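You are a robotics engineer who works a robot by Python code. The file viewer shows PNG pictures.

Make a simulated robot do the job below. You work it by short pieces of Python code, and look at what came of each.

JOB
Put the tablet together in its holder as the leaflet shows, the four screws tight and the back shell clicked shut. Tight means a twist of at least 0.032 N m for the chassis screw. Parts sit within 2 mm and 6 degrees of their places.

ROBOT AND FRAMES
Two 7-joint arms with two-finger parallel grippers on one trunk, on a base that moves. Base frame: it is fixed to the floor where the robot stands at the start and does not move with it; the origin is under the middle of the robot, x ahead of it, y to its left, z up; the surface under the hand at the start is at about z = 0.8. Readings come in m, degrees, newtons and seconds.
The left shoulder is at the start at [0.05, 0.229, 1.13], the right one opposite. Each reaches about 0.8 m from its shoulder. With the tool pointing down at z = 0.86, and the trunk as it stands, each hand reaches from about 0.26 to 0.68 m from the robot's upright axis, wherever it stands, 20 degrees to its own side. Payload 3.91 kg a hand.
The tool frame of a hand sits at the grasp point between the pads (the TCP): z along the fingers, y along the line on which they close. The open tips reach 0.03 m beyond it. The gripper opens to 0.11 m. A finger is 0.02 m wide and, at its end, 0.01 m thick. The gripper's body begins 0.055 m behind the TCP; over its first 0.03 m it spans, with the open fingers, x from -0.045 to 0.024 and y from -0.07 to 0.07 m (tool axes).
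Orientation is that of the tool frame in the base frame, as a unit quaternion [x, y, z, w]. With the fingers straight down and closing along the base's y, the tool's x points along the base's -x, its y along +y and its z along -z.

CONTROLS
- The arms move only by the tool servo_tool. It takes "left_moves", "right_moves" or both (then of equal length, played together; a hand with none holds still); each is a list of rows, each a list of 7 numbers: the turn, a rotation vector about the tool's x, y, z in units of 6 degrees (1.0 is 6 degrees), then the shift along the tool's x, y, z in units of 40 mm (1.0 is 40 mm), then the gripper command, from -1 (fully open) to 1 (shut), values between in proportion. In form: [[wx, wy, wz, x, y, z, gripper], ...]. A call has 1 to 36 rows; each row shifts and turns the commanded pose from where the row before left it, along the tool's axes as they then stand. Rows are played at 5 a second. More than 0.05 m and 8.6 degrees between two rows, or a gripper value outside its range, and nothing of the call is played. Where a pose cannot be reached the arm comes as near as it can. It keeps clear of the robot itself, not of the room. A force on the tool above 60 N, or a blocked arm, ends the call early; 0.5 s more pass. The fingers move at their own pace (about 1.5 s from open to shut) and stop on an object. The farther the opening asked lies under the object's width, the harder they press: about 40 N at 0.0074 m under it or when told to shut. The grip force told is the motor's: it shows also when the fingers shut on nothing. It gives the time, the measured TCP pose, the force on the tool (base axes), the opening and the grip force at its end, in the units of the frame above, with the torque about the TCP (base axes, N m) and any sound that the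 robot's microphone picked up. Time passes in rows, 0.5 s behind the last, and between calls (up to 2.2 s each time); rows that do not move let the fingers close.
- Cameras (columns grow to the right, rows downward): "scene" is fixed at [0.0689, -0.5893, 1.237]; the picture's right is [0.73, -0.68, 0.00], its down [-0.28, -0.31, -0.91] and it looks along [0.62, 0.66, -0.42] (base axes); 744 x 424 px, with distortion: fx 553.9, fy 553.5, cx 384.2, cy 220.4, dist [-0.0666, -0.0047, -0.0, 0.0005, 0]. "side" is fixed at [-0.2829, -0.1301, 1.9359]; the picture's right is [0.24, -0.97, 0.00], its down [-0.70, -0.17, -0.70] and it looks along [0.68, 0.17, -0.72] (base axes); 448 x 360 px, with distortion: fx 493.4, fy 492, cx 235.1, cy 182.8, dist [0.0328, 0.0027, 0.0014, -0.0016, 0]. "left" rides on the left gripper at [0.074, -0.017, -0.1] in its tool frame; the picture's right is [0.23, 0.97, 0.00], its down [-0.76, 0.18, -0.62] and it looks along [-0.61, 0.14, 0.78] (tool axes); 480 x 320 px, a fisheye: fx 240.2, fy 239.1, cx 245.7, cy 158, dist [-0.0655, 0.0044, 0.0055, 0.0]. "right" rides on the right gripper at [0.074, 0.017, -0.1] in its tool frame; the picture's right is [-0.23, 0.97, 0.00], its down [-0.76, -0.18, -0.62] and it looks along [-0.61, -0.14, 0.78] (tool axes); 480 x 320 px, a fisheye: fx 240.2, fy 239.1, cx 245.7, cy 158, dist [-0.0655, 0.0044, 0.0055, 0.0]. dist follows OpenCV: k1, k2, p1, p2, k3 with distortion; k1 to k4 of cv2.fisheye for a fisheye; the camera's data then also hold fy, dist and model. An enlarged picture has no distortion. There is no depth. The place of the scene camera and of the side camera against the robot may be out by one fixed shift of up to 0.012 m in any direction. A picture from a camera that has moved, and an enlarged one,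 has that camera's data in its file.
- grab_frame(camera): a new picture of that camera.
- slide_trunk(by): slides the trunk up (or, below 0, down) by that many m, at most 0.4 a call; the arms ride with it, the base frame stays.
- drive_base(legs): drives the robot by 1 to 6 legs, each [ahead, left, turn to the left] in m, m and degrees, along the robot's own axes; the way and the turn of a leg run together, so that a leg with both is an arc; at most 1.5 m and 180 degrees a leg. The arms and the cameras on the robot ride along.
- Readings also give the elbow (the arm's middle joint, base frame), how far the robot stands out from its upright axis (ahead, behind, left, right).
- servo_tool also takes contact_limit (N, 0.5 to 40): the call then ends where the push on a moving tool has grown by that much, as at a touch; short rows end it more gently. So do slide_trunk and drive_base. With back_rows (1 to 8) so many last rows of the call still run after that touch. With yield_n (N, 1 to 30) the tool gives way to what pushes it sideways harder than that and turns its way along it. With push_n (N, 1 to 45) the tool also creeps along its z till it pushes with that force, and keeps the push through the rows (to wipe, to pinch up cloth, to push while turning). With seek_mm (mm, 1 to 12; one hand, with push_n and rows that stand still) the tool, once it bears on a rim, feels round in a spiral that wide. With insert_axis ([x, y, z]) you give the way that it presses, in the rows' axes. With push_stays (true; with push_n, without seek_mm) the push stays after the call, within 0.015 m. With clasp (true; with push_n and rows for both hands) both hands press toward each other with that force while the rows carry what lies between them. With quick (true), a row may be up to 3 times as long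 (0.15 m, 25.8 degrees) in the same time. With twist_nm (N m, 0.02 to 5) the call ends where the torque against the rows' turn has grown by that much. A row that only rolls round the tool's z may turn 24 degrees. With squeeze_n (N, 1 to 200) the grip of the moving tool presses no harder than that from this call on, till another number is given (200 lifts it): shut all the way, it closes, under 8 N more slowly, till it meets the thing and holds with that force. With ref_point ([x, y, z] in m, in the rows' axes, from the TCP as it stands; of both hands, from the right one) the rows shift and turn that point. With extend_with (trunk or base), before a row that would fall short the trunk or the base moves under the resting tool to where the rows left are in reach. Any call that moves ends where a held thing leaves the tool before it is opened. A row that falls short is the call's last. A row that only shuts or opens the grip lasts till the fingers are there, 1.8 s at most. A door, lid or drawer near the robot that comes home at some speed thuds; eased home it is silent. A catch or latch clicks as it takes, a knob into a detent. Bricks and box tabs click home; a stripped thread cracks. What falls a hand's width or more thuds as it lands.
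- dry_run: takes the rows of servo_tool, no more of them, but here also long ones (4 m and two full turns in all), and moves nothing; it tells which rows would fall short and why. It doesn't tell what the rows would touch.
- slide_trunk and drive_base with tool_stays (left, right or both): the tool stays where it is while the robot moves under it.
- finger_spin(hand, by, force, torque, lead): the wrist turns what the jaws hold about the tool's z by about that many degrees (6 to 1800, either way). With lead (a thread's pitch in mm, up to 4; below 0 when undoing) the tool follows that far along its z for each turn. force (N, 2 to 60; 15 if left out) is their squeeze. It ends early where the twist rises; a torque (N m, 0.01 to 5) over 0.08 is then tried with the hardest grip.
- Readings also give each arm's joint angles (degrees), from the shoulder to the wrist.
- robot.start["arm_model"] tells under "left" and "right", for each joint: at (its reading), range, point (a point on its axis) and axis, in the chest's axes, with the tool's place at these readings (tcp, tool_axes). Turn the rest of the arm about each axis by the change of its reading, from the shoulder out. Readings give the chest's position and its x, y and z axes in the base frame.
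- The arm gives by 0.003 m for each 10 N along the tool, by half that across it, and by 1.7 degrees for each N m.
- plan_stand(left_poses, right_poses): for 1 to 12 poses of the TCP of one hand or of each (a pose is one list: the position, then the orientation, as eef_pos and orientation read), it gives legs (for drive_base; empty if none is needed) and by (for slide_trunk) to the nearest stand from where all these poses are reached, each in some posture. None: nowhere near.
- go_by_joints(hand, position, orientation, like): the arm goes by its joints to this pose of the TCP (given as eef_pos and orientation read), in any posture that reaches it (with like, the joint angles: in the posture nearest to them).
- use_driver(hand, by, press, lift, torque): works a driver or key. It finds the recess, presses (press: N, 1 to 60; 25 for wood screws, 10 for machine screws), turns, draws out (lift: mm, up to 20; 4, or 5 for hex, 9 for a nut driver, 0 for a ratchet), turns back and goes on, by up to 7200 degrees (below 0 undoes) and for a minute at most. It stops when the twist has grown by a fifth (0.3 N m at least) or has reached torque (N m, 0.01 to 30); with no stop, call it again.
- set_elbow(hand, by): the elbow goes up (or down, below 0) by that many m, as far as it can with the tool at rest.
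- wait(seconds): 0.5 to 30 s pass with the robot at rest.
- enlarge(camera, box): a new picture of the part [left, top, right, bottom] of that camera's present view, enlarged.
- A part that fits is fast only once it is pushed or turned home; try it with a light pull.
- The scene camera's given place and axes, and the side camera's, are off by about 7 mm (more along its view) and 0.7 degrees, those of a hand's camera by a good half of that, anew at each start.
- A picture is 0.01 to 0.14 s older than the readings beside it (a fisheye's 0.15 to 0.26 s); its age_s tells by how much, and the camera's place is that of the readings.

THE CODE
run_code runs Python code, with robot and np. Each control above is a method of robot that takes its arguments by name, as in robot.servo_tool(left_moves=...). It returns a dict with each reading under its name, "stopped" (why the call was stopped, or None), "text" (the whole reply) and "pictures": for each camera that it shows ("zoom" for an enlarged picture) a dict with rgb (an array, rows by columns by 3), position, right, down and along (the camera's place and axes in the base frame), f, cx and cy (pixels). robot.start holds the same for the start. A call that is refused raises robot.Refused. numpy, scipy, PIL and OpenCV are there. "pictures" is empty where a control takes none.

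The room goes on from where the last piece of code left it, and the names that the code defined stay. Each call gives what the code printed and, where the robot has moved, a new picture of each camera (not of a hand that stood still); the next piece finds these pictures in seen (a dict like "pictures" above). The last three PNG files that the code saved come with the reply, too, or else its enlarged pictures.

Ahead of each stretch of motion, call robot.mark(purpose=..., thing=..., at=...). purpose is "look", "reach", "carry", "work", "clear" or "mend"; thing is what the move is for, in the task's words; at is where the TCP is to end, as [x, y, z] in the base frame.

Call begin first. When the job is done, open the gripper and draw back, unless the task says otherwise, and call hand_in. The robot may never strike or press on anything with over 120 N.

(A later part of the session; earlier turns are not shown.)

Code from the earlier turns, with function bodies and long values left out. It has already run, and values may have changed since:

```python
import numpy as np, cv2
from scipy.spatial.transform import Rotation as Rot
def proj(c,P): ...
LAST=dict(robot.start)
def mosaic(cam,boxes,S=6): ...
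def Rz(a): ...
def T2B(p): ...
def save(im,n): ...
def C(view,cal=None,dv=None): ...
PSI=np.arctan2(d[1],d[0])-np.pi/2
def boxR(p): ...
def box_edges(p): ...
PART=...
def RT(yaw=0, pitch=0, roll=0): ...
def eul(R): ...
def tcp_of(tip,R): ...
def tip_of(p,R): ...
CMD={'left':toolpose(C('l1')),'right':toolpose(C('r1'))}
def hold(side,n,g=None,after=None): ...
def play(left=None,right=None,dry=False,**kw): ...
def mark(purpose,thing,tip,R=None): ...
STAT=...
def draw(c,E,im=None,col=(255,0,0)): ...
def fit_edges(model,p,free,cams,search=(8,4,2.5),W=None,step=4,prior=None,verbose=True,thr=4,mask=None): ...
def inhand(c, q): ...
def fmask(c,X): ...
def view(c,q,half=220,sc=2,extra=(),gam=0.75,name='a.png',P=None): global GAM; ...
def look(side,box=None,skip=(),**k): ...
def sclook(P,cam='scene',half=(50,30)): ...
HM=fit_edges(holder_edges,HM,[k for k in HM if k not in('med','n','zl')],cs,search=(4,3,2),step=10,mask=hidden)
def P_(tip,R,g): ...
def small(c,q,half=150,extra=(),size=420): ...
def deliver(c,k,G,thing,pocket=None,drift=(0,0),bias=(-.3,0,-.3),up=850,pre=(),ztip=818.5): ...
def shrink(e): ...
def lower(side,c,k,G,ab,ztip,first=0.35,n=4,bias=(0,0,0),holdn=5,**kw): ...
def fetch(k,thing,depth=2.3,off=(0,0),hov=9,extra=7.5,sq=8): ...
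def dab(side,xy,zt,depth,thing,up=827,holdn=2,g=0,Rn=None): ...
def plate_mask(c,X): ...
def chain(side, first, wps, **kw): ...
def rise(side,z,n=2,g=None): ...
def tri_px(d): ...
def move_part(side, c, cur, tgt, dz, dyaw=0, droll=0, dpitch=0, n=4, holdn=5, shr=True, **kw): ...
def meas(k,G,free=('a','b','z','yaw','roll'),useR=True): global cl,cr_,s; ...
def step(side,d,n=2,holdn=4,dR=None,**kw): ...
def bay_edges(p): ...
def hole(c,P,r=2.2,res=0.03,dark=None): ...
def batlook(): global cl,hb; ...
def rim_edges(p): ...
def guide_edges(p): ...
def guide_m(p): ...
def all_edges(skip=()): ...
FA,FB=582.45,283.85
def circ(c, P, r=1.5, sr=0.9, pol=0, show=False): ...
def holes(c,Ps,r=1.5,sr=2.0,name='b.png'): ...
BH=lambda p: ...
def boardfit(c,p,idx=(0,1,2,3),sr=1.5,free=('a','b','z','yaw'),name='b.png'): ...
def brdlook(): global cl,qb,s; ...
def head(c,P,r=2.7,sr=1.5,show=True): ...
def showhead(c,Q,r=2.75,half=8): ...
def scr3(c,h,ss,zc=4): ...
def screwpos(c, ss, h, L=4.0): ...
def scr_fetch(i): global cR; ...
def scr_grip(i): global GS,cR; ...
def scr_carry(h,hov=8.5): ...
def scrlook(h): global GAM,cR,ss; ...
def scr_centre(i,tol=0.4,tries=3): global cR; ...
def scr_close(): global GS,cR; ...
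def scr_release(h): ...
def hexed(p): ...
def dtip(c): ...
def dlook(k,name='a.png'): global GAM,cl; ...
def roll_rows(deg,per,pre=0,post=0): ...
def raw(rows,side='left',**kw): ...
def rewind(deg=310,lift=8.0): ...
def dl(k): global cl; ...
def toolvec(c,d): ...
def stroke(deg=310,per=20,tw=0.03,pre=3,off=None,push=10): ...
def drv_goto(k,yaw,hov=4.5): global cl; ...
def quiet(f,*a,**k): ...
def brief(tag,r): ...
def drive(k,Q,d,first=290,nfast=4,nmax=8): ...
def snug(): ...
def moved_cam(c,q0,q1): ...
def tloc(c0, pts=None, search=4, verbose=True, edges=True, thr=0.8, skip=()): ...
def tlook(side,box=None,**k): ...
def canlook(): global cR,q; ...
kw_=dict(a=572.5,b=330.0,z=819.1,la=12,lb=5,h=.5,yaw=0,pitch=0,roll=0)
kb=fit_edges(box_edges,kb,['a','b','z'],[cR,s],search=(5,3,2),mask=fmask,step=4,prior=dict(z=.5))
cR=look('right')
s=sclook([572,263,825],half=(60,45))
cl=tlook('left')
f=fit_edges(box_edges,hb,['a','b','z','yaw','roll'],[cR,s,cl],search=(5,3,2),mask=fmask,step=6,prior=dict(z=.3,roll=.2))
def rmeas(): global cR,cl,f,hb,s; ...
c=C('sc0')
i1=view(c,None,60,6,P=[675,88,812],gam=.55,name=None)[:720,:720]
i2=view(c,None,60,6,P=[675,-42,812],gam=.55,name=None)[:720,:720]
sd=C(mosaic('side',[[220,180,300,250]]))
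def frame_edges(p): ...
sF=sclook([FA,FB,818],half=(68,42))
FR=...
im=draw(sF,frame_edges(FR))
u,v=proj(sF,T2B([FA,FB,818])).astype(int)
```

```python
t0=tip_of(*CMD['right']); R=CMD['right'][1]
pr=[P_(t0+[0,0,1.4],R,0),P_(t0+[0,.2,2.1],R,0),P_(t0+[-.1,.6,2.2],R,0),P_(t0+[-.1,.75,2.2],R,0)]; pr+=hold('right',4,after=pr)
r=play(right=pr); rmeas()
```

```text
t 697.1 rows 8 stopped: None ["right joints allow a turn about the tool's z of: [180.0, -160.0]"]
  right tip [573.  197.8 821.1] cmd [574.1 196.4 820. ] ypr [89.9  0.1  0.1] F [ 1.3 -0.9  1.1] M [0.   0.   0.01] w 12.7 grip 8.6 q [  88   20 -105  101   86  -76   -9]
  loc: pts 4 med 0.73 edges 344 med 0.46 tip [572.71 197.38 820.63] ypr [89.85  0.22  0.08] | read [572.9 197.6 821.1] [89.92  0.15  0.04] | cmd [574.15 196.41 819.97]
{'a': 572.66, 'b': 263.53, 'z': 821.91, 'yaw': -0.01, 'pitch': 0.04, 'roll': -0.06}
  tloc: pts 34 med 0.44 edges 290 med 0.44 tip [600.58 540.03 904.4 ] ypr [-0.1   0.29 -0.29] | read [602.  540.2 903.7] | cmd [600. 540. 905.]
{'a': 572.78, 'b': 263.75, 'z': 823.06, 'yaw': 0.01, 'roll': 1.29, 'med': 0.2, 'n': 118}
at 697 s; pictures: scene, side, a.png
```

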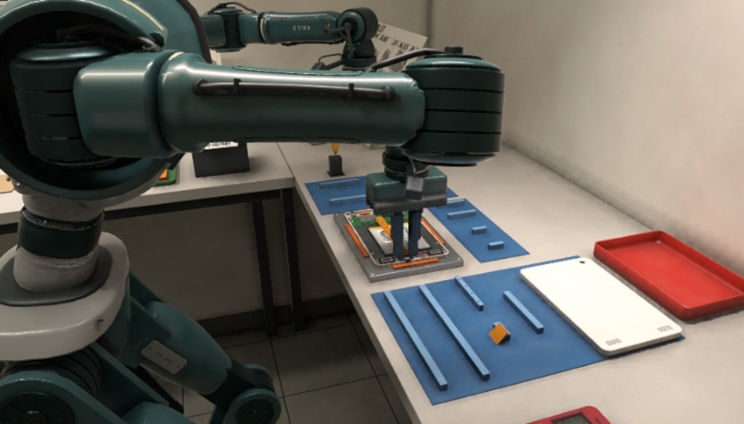

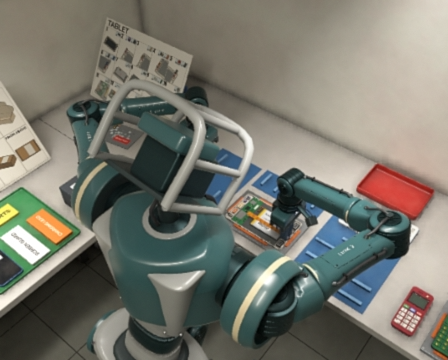

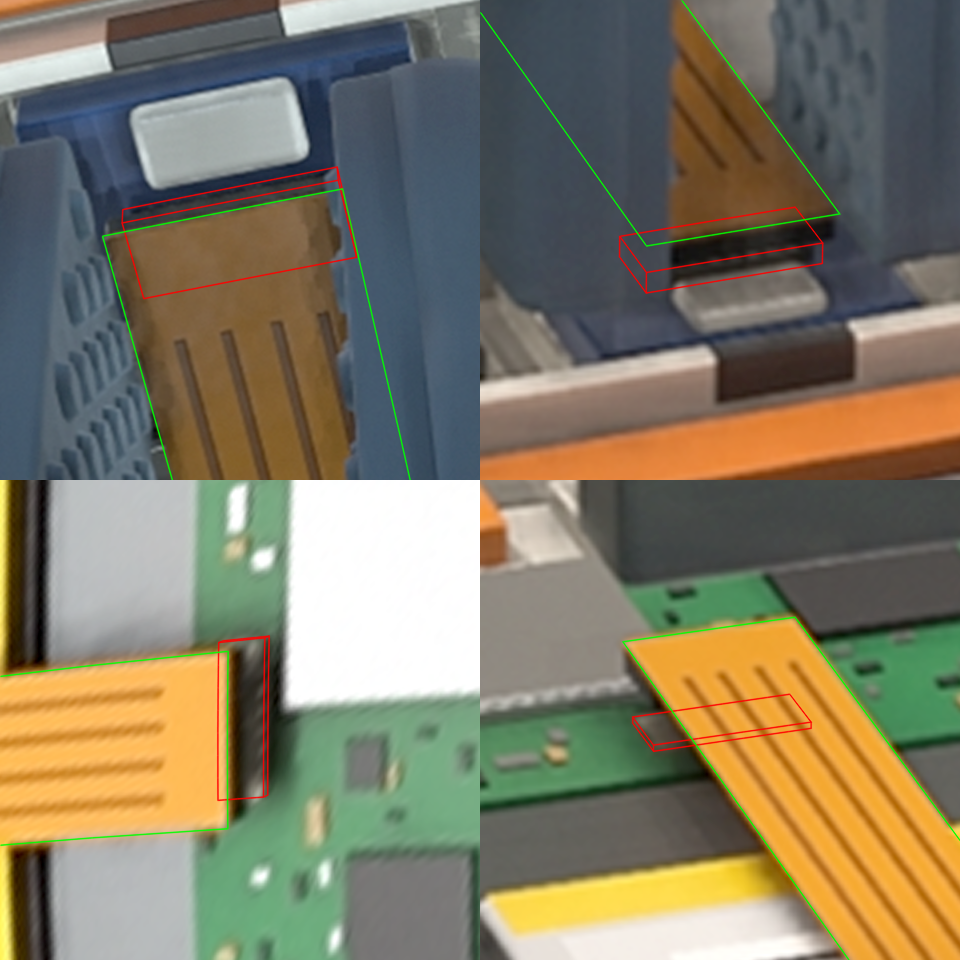

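```python
t0=tip_of(*CMD['right']); R=CMD['right'][1]; mark('work','ribbon cable',[572.5,263.7,821.7],R)
pr=[P_(t0,R,19),P_(t0+[0,0,.3],R,19),P_(t0+[0,0,1.0],R,19),P_(t0+[0,0,4.5],R,19),P_(t0+[0,0,8],R,19)]
pr=chain('right',pr,[(t0+[0,20,10],R,10),(t0+[-.3,66,8],R,0)],v=24,rad=8); pr+=hold('right',4,after=pr)
r=play(right=pr)
cR=look('right'); s=sclook([572,263,825],half=(60,45)); cl=tlook('left')
f=fit_edges(box_edges,{**f,'z':821.8,'roll':0,'pitch':0},['a','b','z','yaw','roll'],[cR,s,cl],search=(6,3,2),mask=fmask,step=6,prior=dict(z=.5,roll=.4))
im=np.vstack([np.hstack([small(cR,kb,120,extra=[box_edges(f)],size=480),small(s,kb,60,extra=[box_edges(f)],size=480)]),np.hstack([small(cl,kw_,90,extra=[box_edges(f)],size=480),small(s,kw_,60,extra=[box_edges(f)],size=480)])]); save(im,'a.png')
```

```text
t 700.5 rows 15 stopped: None ["right joints allow a turn about the tool's z of: [180.0, -160.0]"]
  right tip [573.6 265.  829.2] cmd [573.8 262.4 828. ] ypr [89.9  0.   0.2] F [ 0.1  0.4 -0.5] M [ 0.02 -0.04  0.  ] w 0.0 grip 11.6 q [  89    8 -103   92   89  -77   -7]
  loc: pts 0 med 0.00 edges 303 med 0.33 tip [572.86 265.26 829.23] ypr [89.9   0.08  0.15] | read [572.7 264.9 829.1] [89.92  0.03  0.14] | cmd [573.85 262.41 827.97]
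  tloc: pts 37 med 0.44 edges 290 med 0.39 tip [600.54 540.11 904.39] ypr [-0.09  0.32 -0.29] | read [602.  540.1 903.6] | cmd [600. 540. 905.]
{'a': 572.49, 'b': 263.88, 'z': 822.88, 'yaw': 0.4, 'roll': 0.2, 'med': 0.21, 'n': 130}
at 701 s; pictures: scene, right, side, a.png
```

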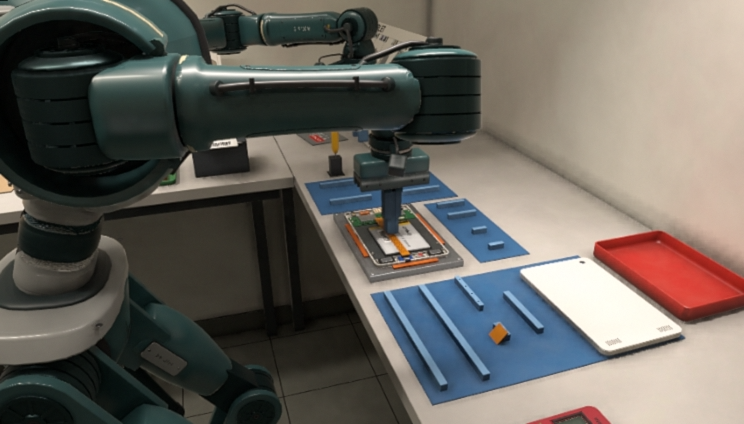

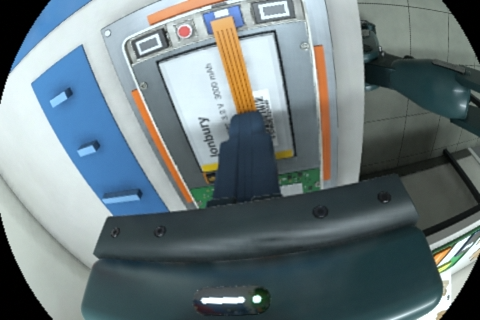

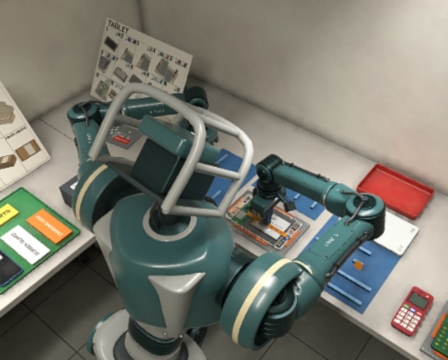

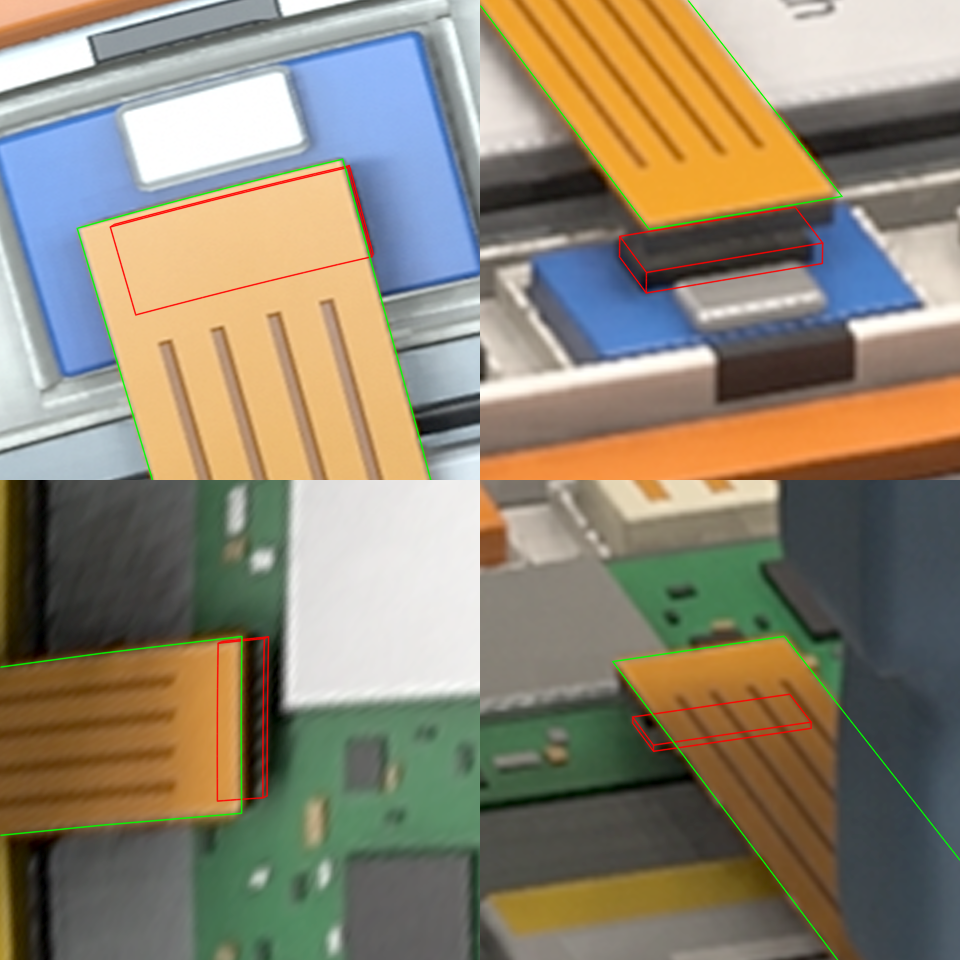

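```python
t0=tip_of(*CMD['right']); R=CMD['right'][1]
pr=[P_(t0+[0,-.3,-d],R,0) for d in(2.5,5,7,8.7,10,10.8)]; pr+=hold('right',4,after=pr)
r=play(right=pr,contact_limit=16); print(r['text'])
cR=look('right'); s=sclook([572,263,825],half=(60,45)); cl=tlook('left')
f=fit_edges(box_edges,{**f,'z':821.5,'roll':0,'pitch':0},['a','b','z','yaw','roll'],[cR,s,cl],search=(6,3,2),mask=fmask,step=6,prior=dict(z=.5,roll=.4))
im=np.vstack([np.hstack([small(cR,kb,120,extra=[box_edges(f)],size=480),small(s,kb,60,extra=[box_edges(f)],size=480)]),np.hstack([small(cl,kw_,90,extra=[box_edges(f)],size=480),small(s,kw_,60,extra=[box_edges(f)],size=480)])]); save(im,'a.png')
```

```text
t 702.7 rows 10 stopped: None ["right joints allow a turn about the tool's z of: [180.0, -160.0]", 'heard: snap']
  right tip [573.2 263.1 821.6] cmd [573.8 262.1 817.2] ypr [89.7  0.   0. ] F [ 0.7 -1.5  7. ] M [-0.07 -0.02  0.  ] w 0.0 grip 11.1 q [  89    9 -104   92   88  -76   -7]
time: 702.7
left_eef_pos: [0.7702, 0.2428, 0.9333]
left_orientation: [0.212, 0.977, -0.001, -0.002]
left_wrist_force: [-0.2, -0.5, -0.8]
left_mean force: [0.14, -0.11, -0.08]
left_torque: [0.0, 0.01, 0.0]
left_width: 0.0299
left_grasp_force: 0.1
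left_joint angles: [80.0, 63.5, -77.9, 107.0, -93.0, 94.2, -136.6]
left_elbow: [0.6409, 0.5143, 1.1028]
right_eef_pos: [0.6307, 0.0033, 0.8514]
right_orientation: [-0.54, 0.842, 0.0, 0.0]
right_wrist_force: [0.0, -1.7, 7.0]
right_mean force: [-0.07, -1.71, 6.52]
right_torque: [-0.07, 0.01, 0.0]
right_width: 0.0
right_grasp_force: 11.1
right_joint angles: [88.6, 8.7, -103.5, 92.0, 88.1, -76.5, -6.7]
right_elbow: [0.4628, -0.2316, 1.1112]
right joints allow a turn about the tool's z of: [180.0, -160.0]
trunk travel left (down, up): [-0.345, 0.158]
robot x, y, heading: [0.2426, 0.1485, -24.8]
stands out: [0.485, 0.295, 0.564, 0.314]
chest position: [0.2445, 0.1491, 1.1255]
chest axes: [[0.9063, -0.4227, 0.0004], [0.4227, 0.9063, 0.0002], [-0.0004, 0.0, 1.0]]
heard: snap
  loc: pts 0 med 0.00 edges 355 med 0.35 tip [572.79 262.52 822.65] ypr [89.81  0.11 -0.01] | read [572.8 262.5 821.7] [89.7   0.09 -0.04] | cmd [573.85 262.11 817.17]
  tloc: pts 35 med 0.46 edges 292 med 0.33 tip [600.32 540.01 904.77] ypr [-0.09  0.3  -0.25] | read [601.7 540.1 903.8] | cmd [600. 540. 905.]
{'a': 572.41, 'b': 263.61, 'z': 821.74, 'yaw': 0.35, 'roll': 0.08, 'med': 0.23, 'n': 117}
at 703 s; pictures: scene, right, side, a.png
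```

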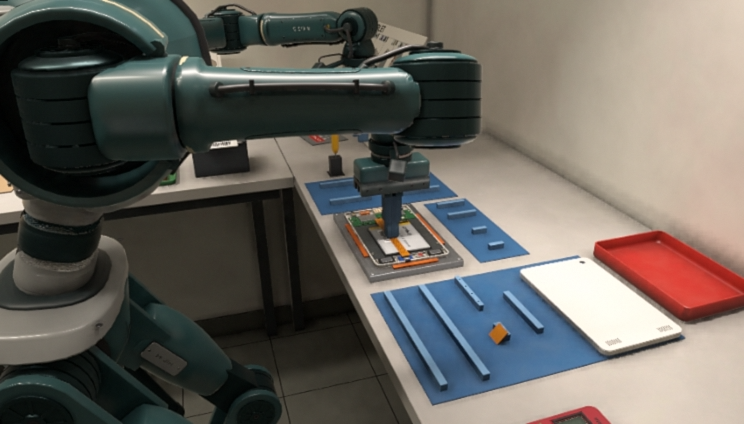

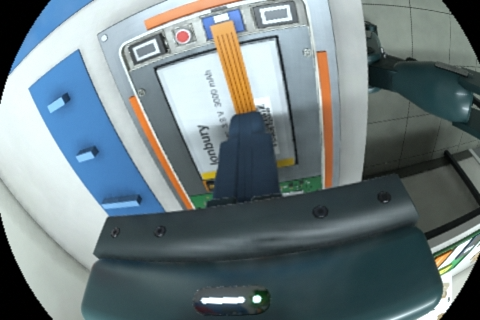

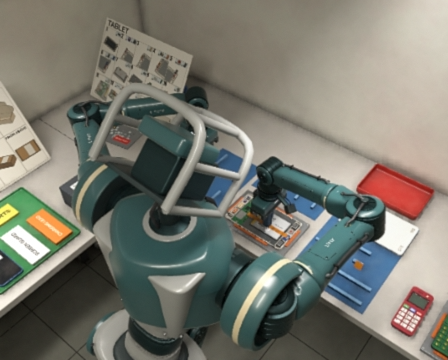

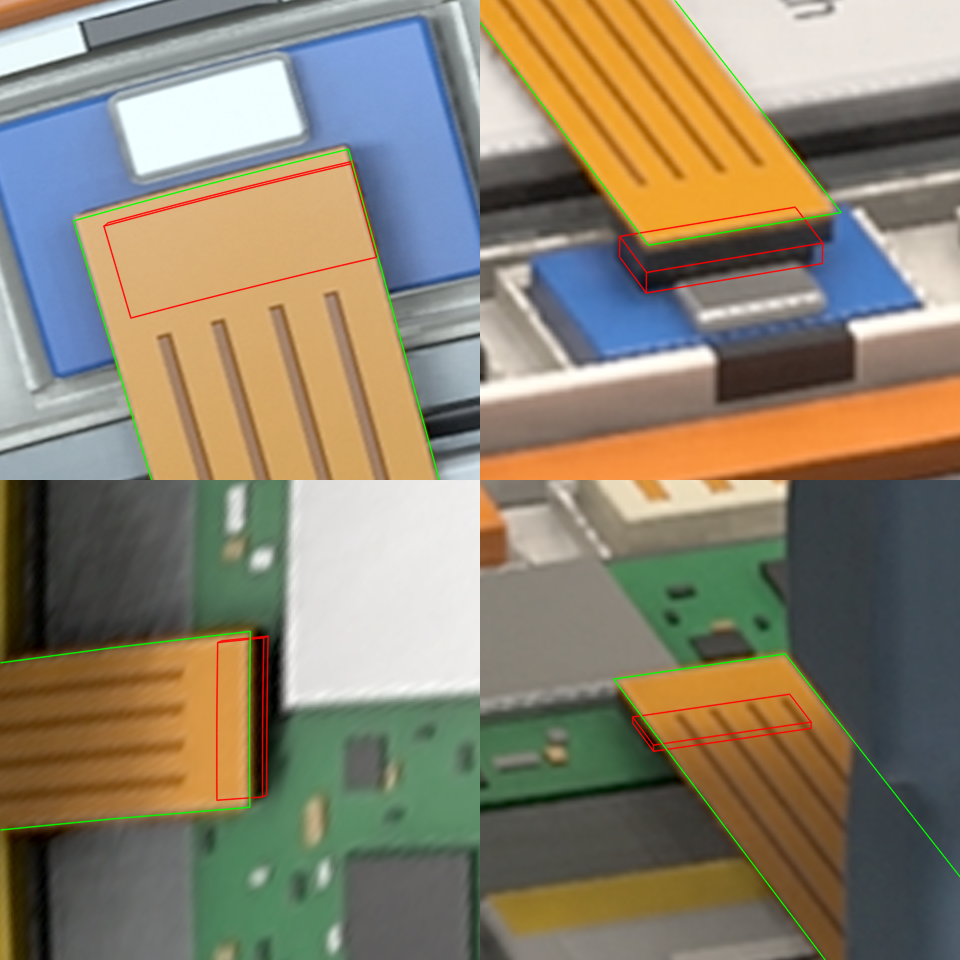

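```python
print(LAST['time'],tip_of(*CMD['right']),eul(CMD['right'][1]))
RIB=dict(f)
sd=C(mosaic('side',[[220,170,300,240]]))
kd=dict(a=609.5,b=315.0,z=819.1,la=19,lb=7,h=1.5,yaw=0,pitch=0,roll=0)
kl=dict(a=609.6,b=330.0,z=819.1,la=19,lb=5,h=.5,yaw=0,pitch=0,roll=0)
im=np.hstack([small(cl,kd,130,extra=[box_edges(kl)],size=600),small(sd,kd,60,extra=[box_edges(kl)],size=600)]); save(im,'a.png')
fx=PART['flex']; print(fx)
near=[(k,{x:round(v[x],1) for x in('a','b','z','la','lb','h')}) for k,v in (STAT.items() if isinstance(STAT,dict) else enumerate(STAT)) if isinstance(v,dict) and abs(v['a']-625)<25 and abs(v['b']+12)<30]; print(near, type(STAT))
c=C('sc0'); save(view(c,fx,90,5,name=None,gam=.6),'b.png')
RF=RT(0,fx['pitch']); nF=boxR(fx)[:,2]; uF=boxR(fx)[:,0]; print(nF,uF,(Rz(PSI).T@RF)[:,2])
cF=np.array([fx['a'],fx['b'],fx['z']]); tF=cF+uF*1.5-nF*1.0
pr=rise('right',836,n=3,g=0); pr=chain('right',pr,[([585,170,862],RT(62,-12),15),([595,20,850],RT(8,-43),32),(tF+nF*22,RF,32),(tF+nF*8,RF,32)],v=34,wv=7,rad=25)
play(right=pr,dry=True);
```

```text
702.7 [573.8481 262.1119 817.1731] [89.8606  0.1613  0.043 ]
{'a': 618.5938079816183, 'b': -12.593401725477383, 'z': 810.6396040504629, 'la': 20.071177433379415, 'lb': 21.958365916481785, 'h': 0.21247332066944918, 'yaw': 0.14878529879733374, 'pitch': -48.25295966880961, 'roll': -0.17880179271925695, 'med': 0.24691812807341934, 'n': 497, 'name': 'flex'}
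[] <class 'dict'>
[-0.7461  0.0012  0.6658] [0.6658 0.0017 0.7461] [ 0.7461 -0.     -0.6658]
21 rows: every row is in reach
at 703 s; pictures: scene, side, a.png, b.png
```

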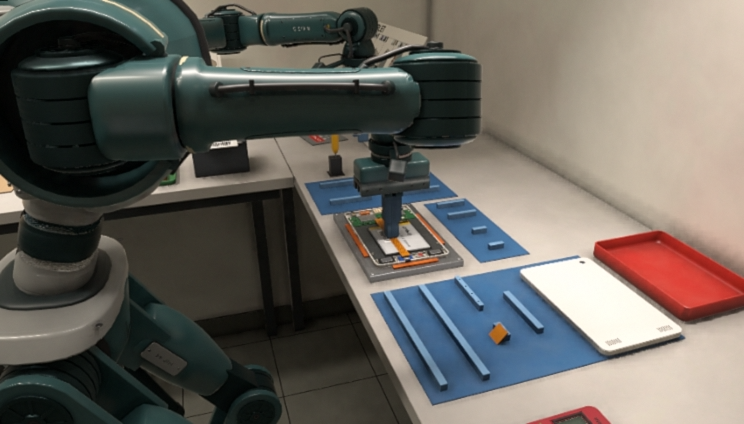

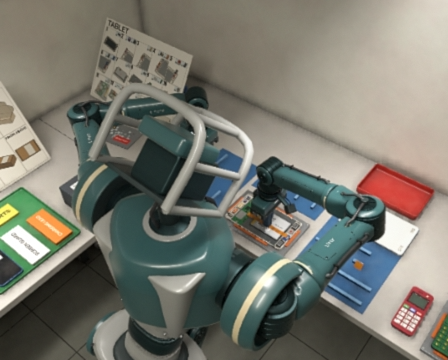

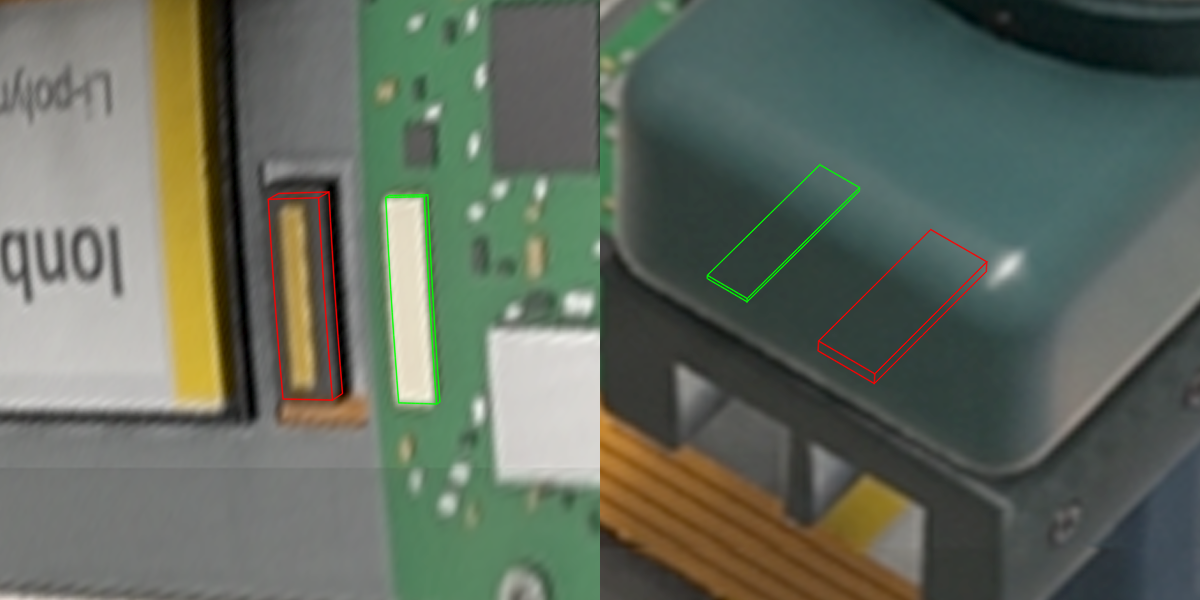

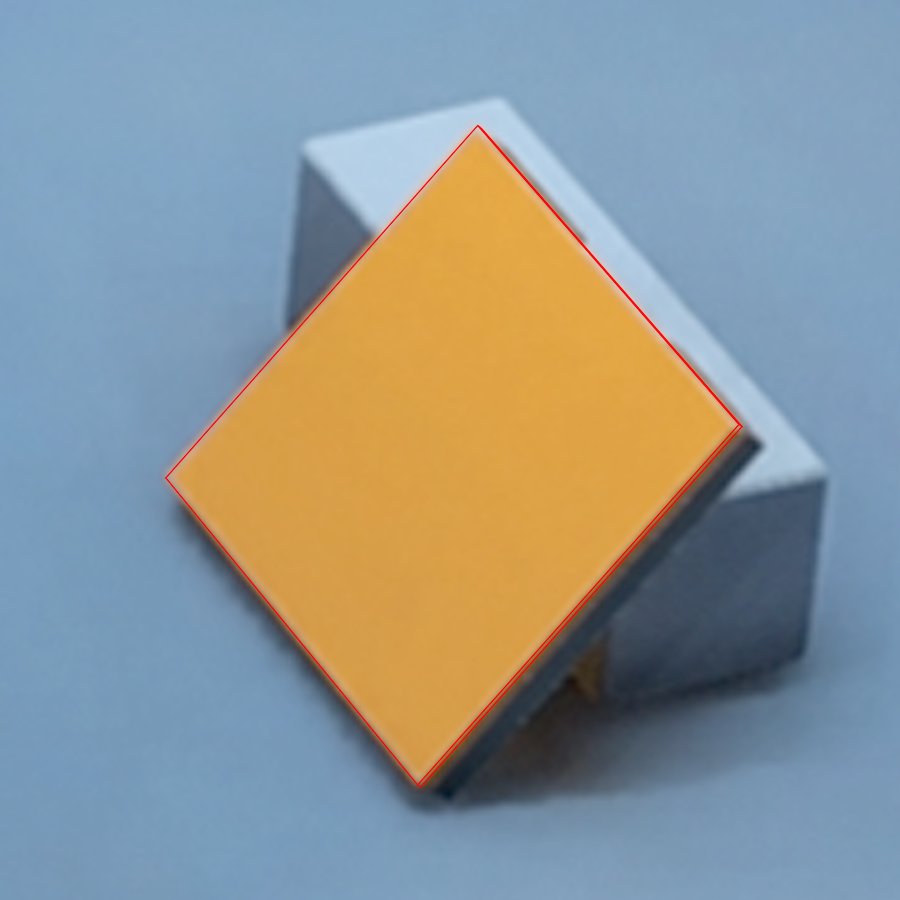

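```python
R=CMD['right'][1]; CMD['right']=(tcp_of(tip_of(*CMD['right'])-[1.8,-1.75,-1.35],R),R)
mark('reach','short flex cable',tF,RF)
pr=rise('right',836,n=3,g=0); pr=chain('right',pr,[([585,170,862],RT(62,-12),15),([595,20,850],RT(8,-43),32),(tF+nF*22,RF,32),(tF+nF*9,RF,32)],v=34,wv=7,rad=25)
pr+=hold('right',5,after=pr)
r=play(right=pr)
cR=look('right'); q=fit_edges(box_edges,{**fx,'toponly':1},['a','b','yaw'],[cR],search=(8,4,3),mask=fmask,step=6)
view(cR,q,half=330,sc=1.4,name='c.png'); print('tip in flex axes',boxR(fx).T@(cR['tip']-cF),boxR(q).T@(cR['tip']-[q['a'],q['b'],q['z']]))
s=sclook(cF,half=(50,40)); view(s,fx,half=220,sc=2,name='b.png');
```

```text
t 708.0 rows 26 stopped: None ["right joints allow a turn about the tool's z of: [90.0, -290.0]"]
  right tip [615.3 -12.9 817.3] cmd [613.6 -12.6 817.1] ypr [  0.4 -48.2  -0.4] F [-0.2  0.5  0.2] M [-0.01 -0.    0.01] w 31.8 grip 0.1 q [  68   66 -104  131    9  -63   91]
  loc: pts 5 med 0.49 edges 568 med 0.50 tip [614.57 -12.75 816.73] ypr [  0.28 -48.32  -0.37] | read [614.5 -13.  817.1] [  0.35 -48.3   -0.33] | cmd [613.62 -12.58 817.09]
{'a': 618.56, 'b': -12.66, 'yaw': -0.18, 'med': 0.17, 'n': 74}
tip in flex axes [ 1.8666 -0.1727  7.0614] [ 1.8918 -0.1249  7.0333]
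at 708 s; pictures: scene, right, side, c.png, b.png
```

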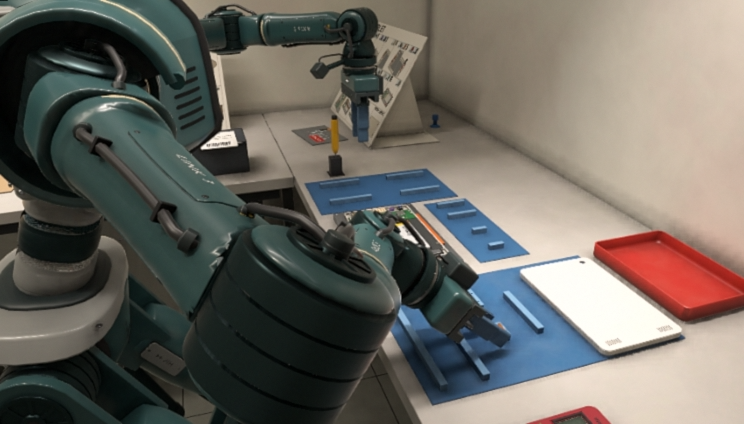

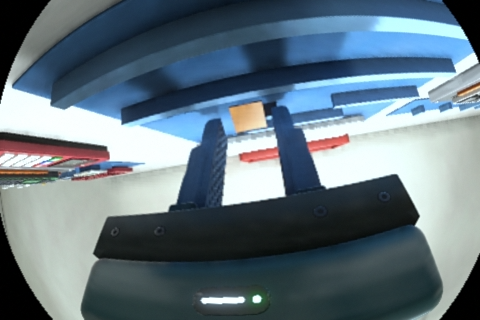

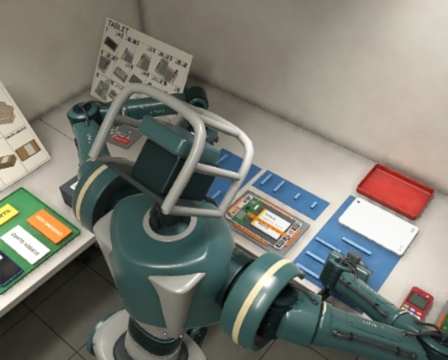

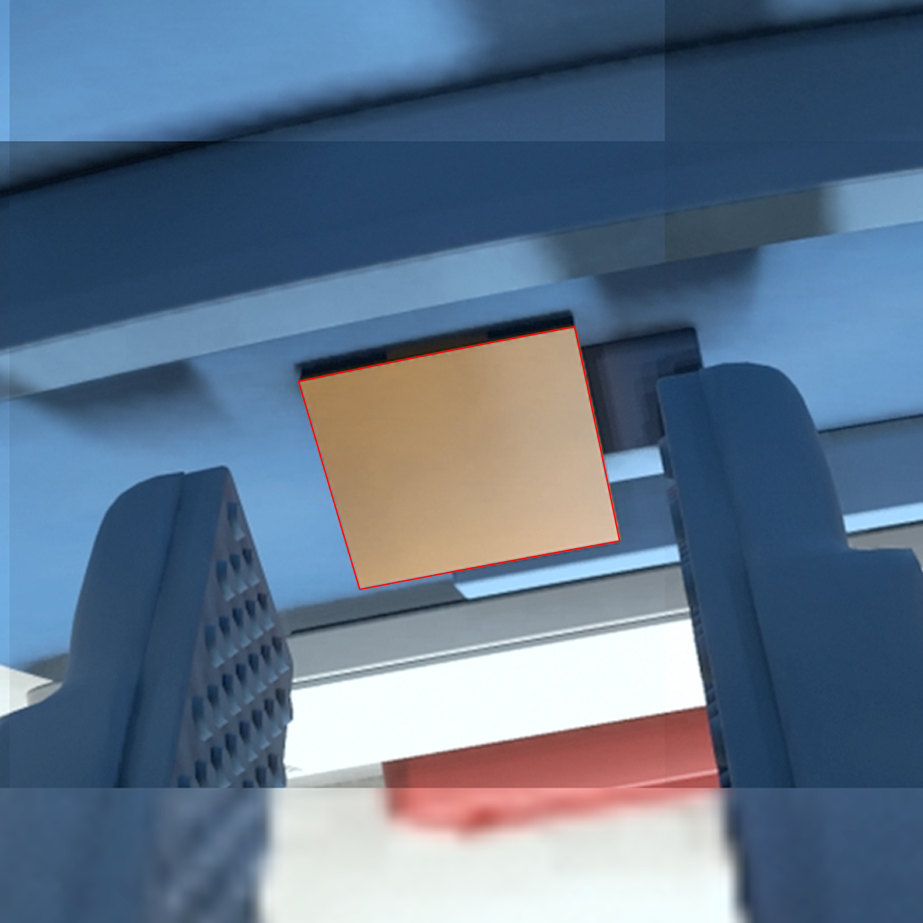

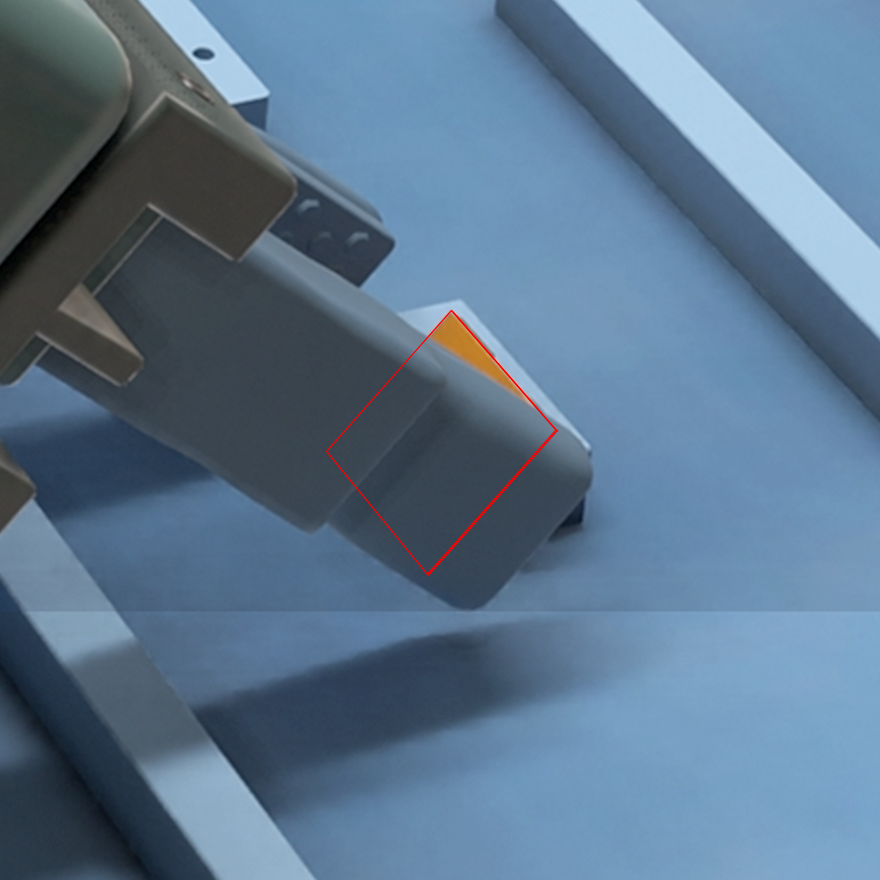

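```python
r=step('right',-nF*8.3+[0,0.05,0],n=4,holdn=4,contact_limit=4)
cR=look('right'); q=fit_edges(box_edges,{**fx,'toponly':1},['a','b','yaw'],[cR],search=(8,4,3),mask=fmask,step=6)
view(cR,q,half=330,sc=1.4,name='c.png'); print('tip in flex axes',boxR(fx).T@(cR['tip']-cF),boxR(q).T@(cR['tip']-[q['a'],q['b'],q['z']]))
```

```text
t 709.8 rows 8 stopped: None ["right joints allow a turn about the tool's z of: [90.0, -290.0]"]
  right tip [620.9 -13.7 810.5] cmd [619.8 -12.5 811.6] ypr [  0.4 -48.2  -0.4] F [-0.7 -0.3  0.2] M [-0.03 -0.01  0.03] w 31.8 grip 0.0 q [  68   66 -104  129    8  -62   91]
  loc: pts 3 med 0.72 edges 555 med 0.51 tip [620.12 -13.18 810.75] ypr [  0.4  -48.3   -0.34] | read [621.  -13.3 810.6] [  0.42 -48.3   -0.31] | cmd [619.82 -12.54 811.56]
{'a': 618.6, 'b': -12.67, 'yaw': -0.11, 'med': 0.09, 'n': 77}
tip in flex axes [ 1.1028 -0.5904 -1.0664] [ 1.102  -0.5051 -1.0652]
at 710 s; pictures: scene, right, side, c.png
```

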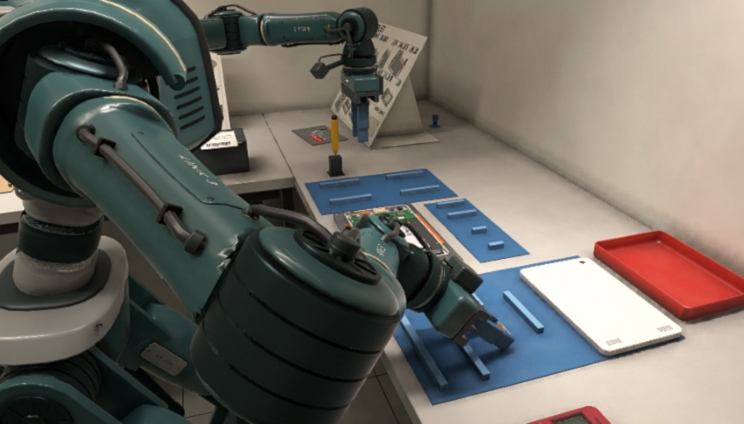

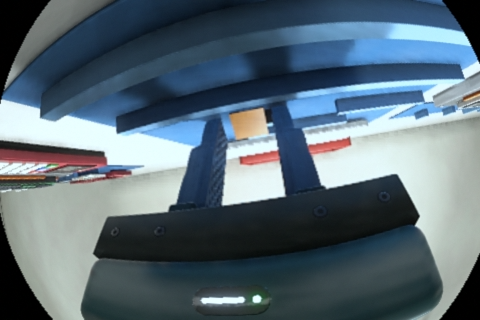

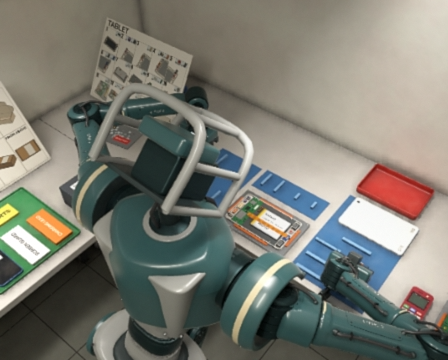

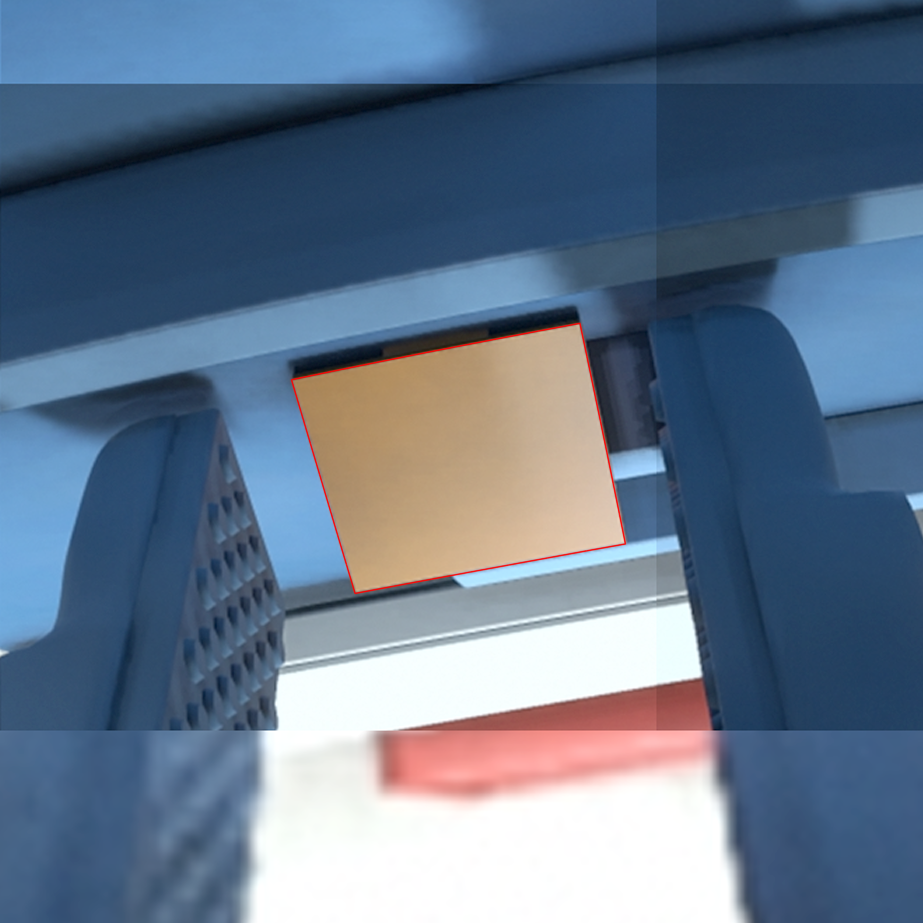

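```python
r=play(right=hold('right',7,g=0),squeeze_n=8)
cR=look('right'); q=fit_edges(box_edges,{**q,'b':cR['tip'][1]},['a','b','yaw'],[cR],search=(8,4,3),mask=fmask,step=6)
view(cR,q,half=330,sc=1.4,name='c.png'); print('tip in flex axes',boxR(q).T@(cR['tip']-[q['a'],q['b'],q['z']]))
GF=inhand(cR,q); qF=dict(q); print(GF['t'],Rot.from_matrix(GF['R']).as_euler('ZYX',degrees=True))
# tablet, seen now from the left and side cameras
cl=tlook('left'); sd=C(mosaic('side',[[220,170,300,240]]))
f=fit_edges(box_edges,RIB,['a','b','z','yaw','roll'],[cl,sd],search=(5,3,2),mask=fmask,step=6,prior=dict(z=.5,roll=.4))
im=np.vstack([np.hstack([small(cl,kd,130,extra=[box_edges(kl)],size=500),small(sd,kd,60,extra=[box_edges(kl)],size=500)]),np.hstack([small(cl,RIB,130,size=500) if False else view(cl,RIB,125,2,P=[572,320,821],name=None)[:500,:500],small(sd,RIB,200,size=500)])]); save(im,'a.png')
```

```text
t 712.2 rows 7 stopped: None ["right joints allow a turn about the tool's z of: [90.0, -290.0]"]
  right tip [621.1 -13.3 810.6] cmd [619.8 -12.5 811.6] ypr [  0.1 -48.4   0.1] F [-0.  -0.1  0.1] M [-0.01 -0.   -0.01] w 21.9 grip 8.5 q [  68   66 -103  129    8  -62   91]
  loc: pts 2 med 0.37 edges 524 med 0.51 tip [620.33 -13.   810.86] ypr [  0.07 -48.4    0.17] | read [621.1 -13.  810.6] [  0.09 -48.43   0.19] | cmd [619.82 -12.54 811.56]
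{'a': 617.04, 'b': -65.41, 'yaw': -0.22, 'med': 0.04, 'n': 4}
tip in flex axes [ 2.2145 52.4193 -1.9882]
[  2.3883 -52.3892  -2.5118] [-179.8029   -0.1473  179.4338]
  tloc: pts 35 med 0.47 edges 290 med 0.42 tip [600.56 540.06 904.38] ypr [-0.08  0.29 -0.28] | read [602.  540.2 903.6] | cmd [600. 540. 905.]
{'a': 572.5, 'b': 263.84, 'z': 821.31, 'yaw': 0.53, 'roll': 0.74, 'med': 0.19, 'n': 132}
at 712 s; pictures: scene, right, side, c.png, a.png
```

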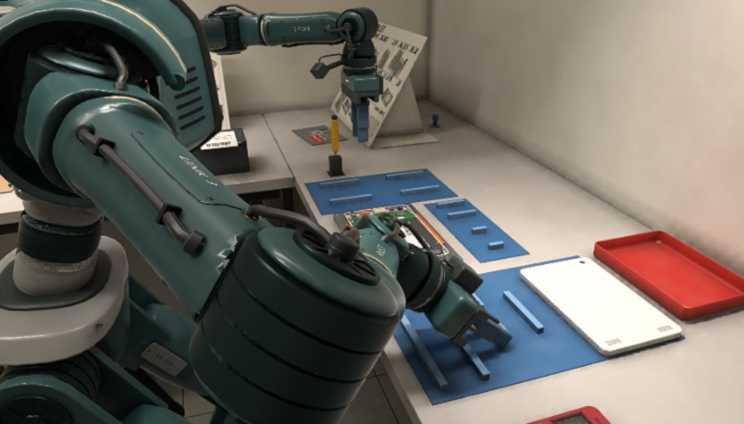

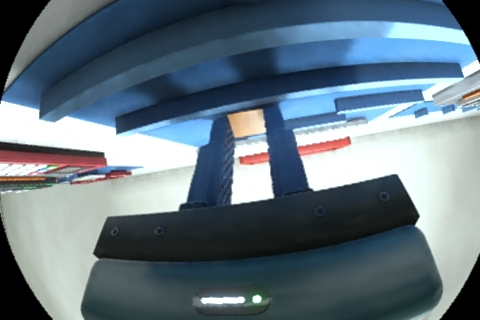

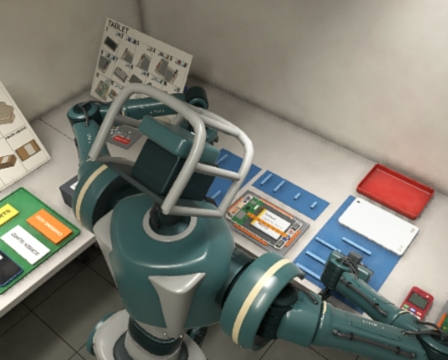

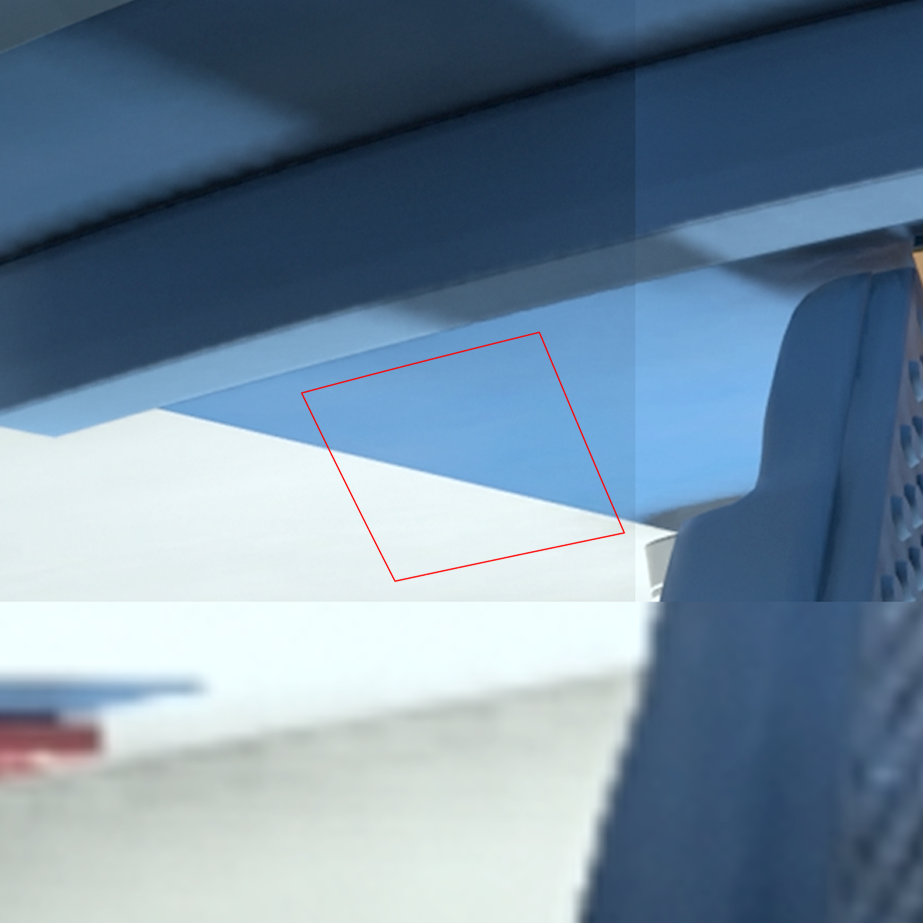

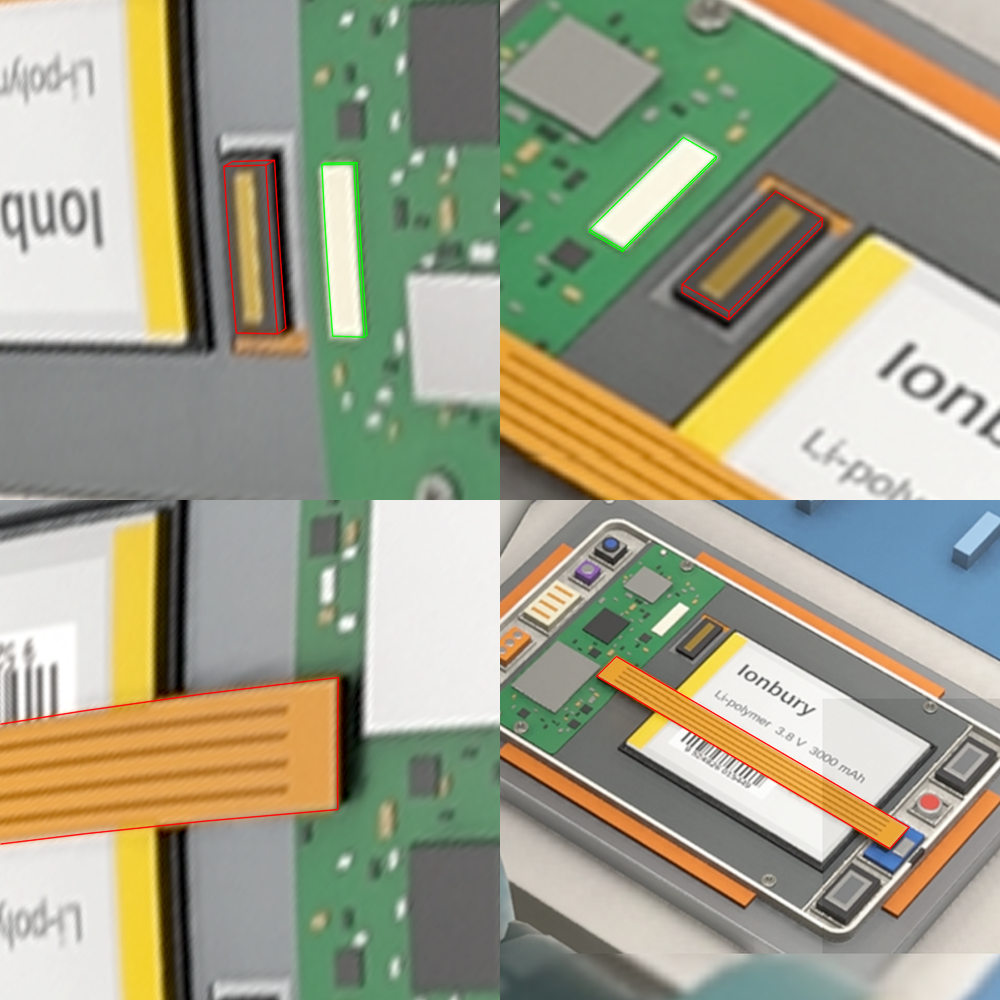

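```python
q={**fx,'toponly':1,'a':618.6,'b':float(cR['tip'][1]),'yaw':0.05,'roll':0.1}
q=fit_edges(box_edges,q,['a','z','yaw'],[cR],search=(6,4,3),mask=fmask,step=6,prior=dict(a=.5,z=.5,yaw=.5))
view(cR,q,half=330,sc=1.4,name='c.png'); print('tip in flex axes',boxR(q).T@(cR['tip']-[q['a'],q['b'],q['z']]))
GF=inhand(cR,q); qF=dict(q); print(GF['t'],Rot.from_matrix(GF['R']).as_euler('ZYX',degrees=True))
kg=fit_edges(box_edges,dict(a=609.5,b=314.7,z=819.1,la=17,lb=3,h=.1,yaw=0,pitch=0,roll=0,toponly=1),['a','b','z','la','lb'],[cl,sd],search=(4,3,2),step=3,prior=dict(z=.5))
kl2=fit_edges(box_edges,{**kl,'toponly':1},['a','b','z','la','lb'],[cl,sd],search=(4,3,2),step=3,prior=dict(z=.5))
im=np.hstack([small(cl,kg,100,extra=[box_edges(kl2)],size=600),small(sd,kg,50,extra=[box_edges(kl2)],size=600)]); save(im,'a.png')
```

```text
{'a': 623.08, 'z': 809.9, 'yaw': -5.95, 'med': 0.15, 'n': 52}
tip in flex axes [-1.1081 -0.2806  2.679 ]
[-1.111  -0.0113  2.6924] [-175.9924    0.021   175.4319]
{'a': 609.16, 'b': 314.98, 'z': 819.34, 'la': 16.93, 'lb': 3.08, 'med': 0.1, 'n': 65}
{'a': 609.57, 'b': 329.89, 'z': 819.25, 'la': 19.03, 'lb': 5.09, 'med': 0.07, 'n': 80}
at 712 s; pictures: c.png, a.png
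```

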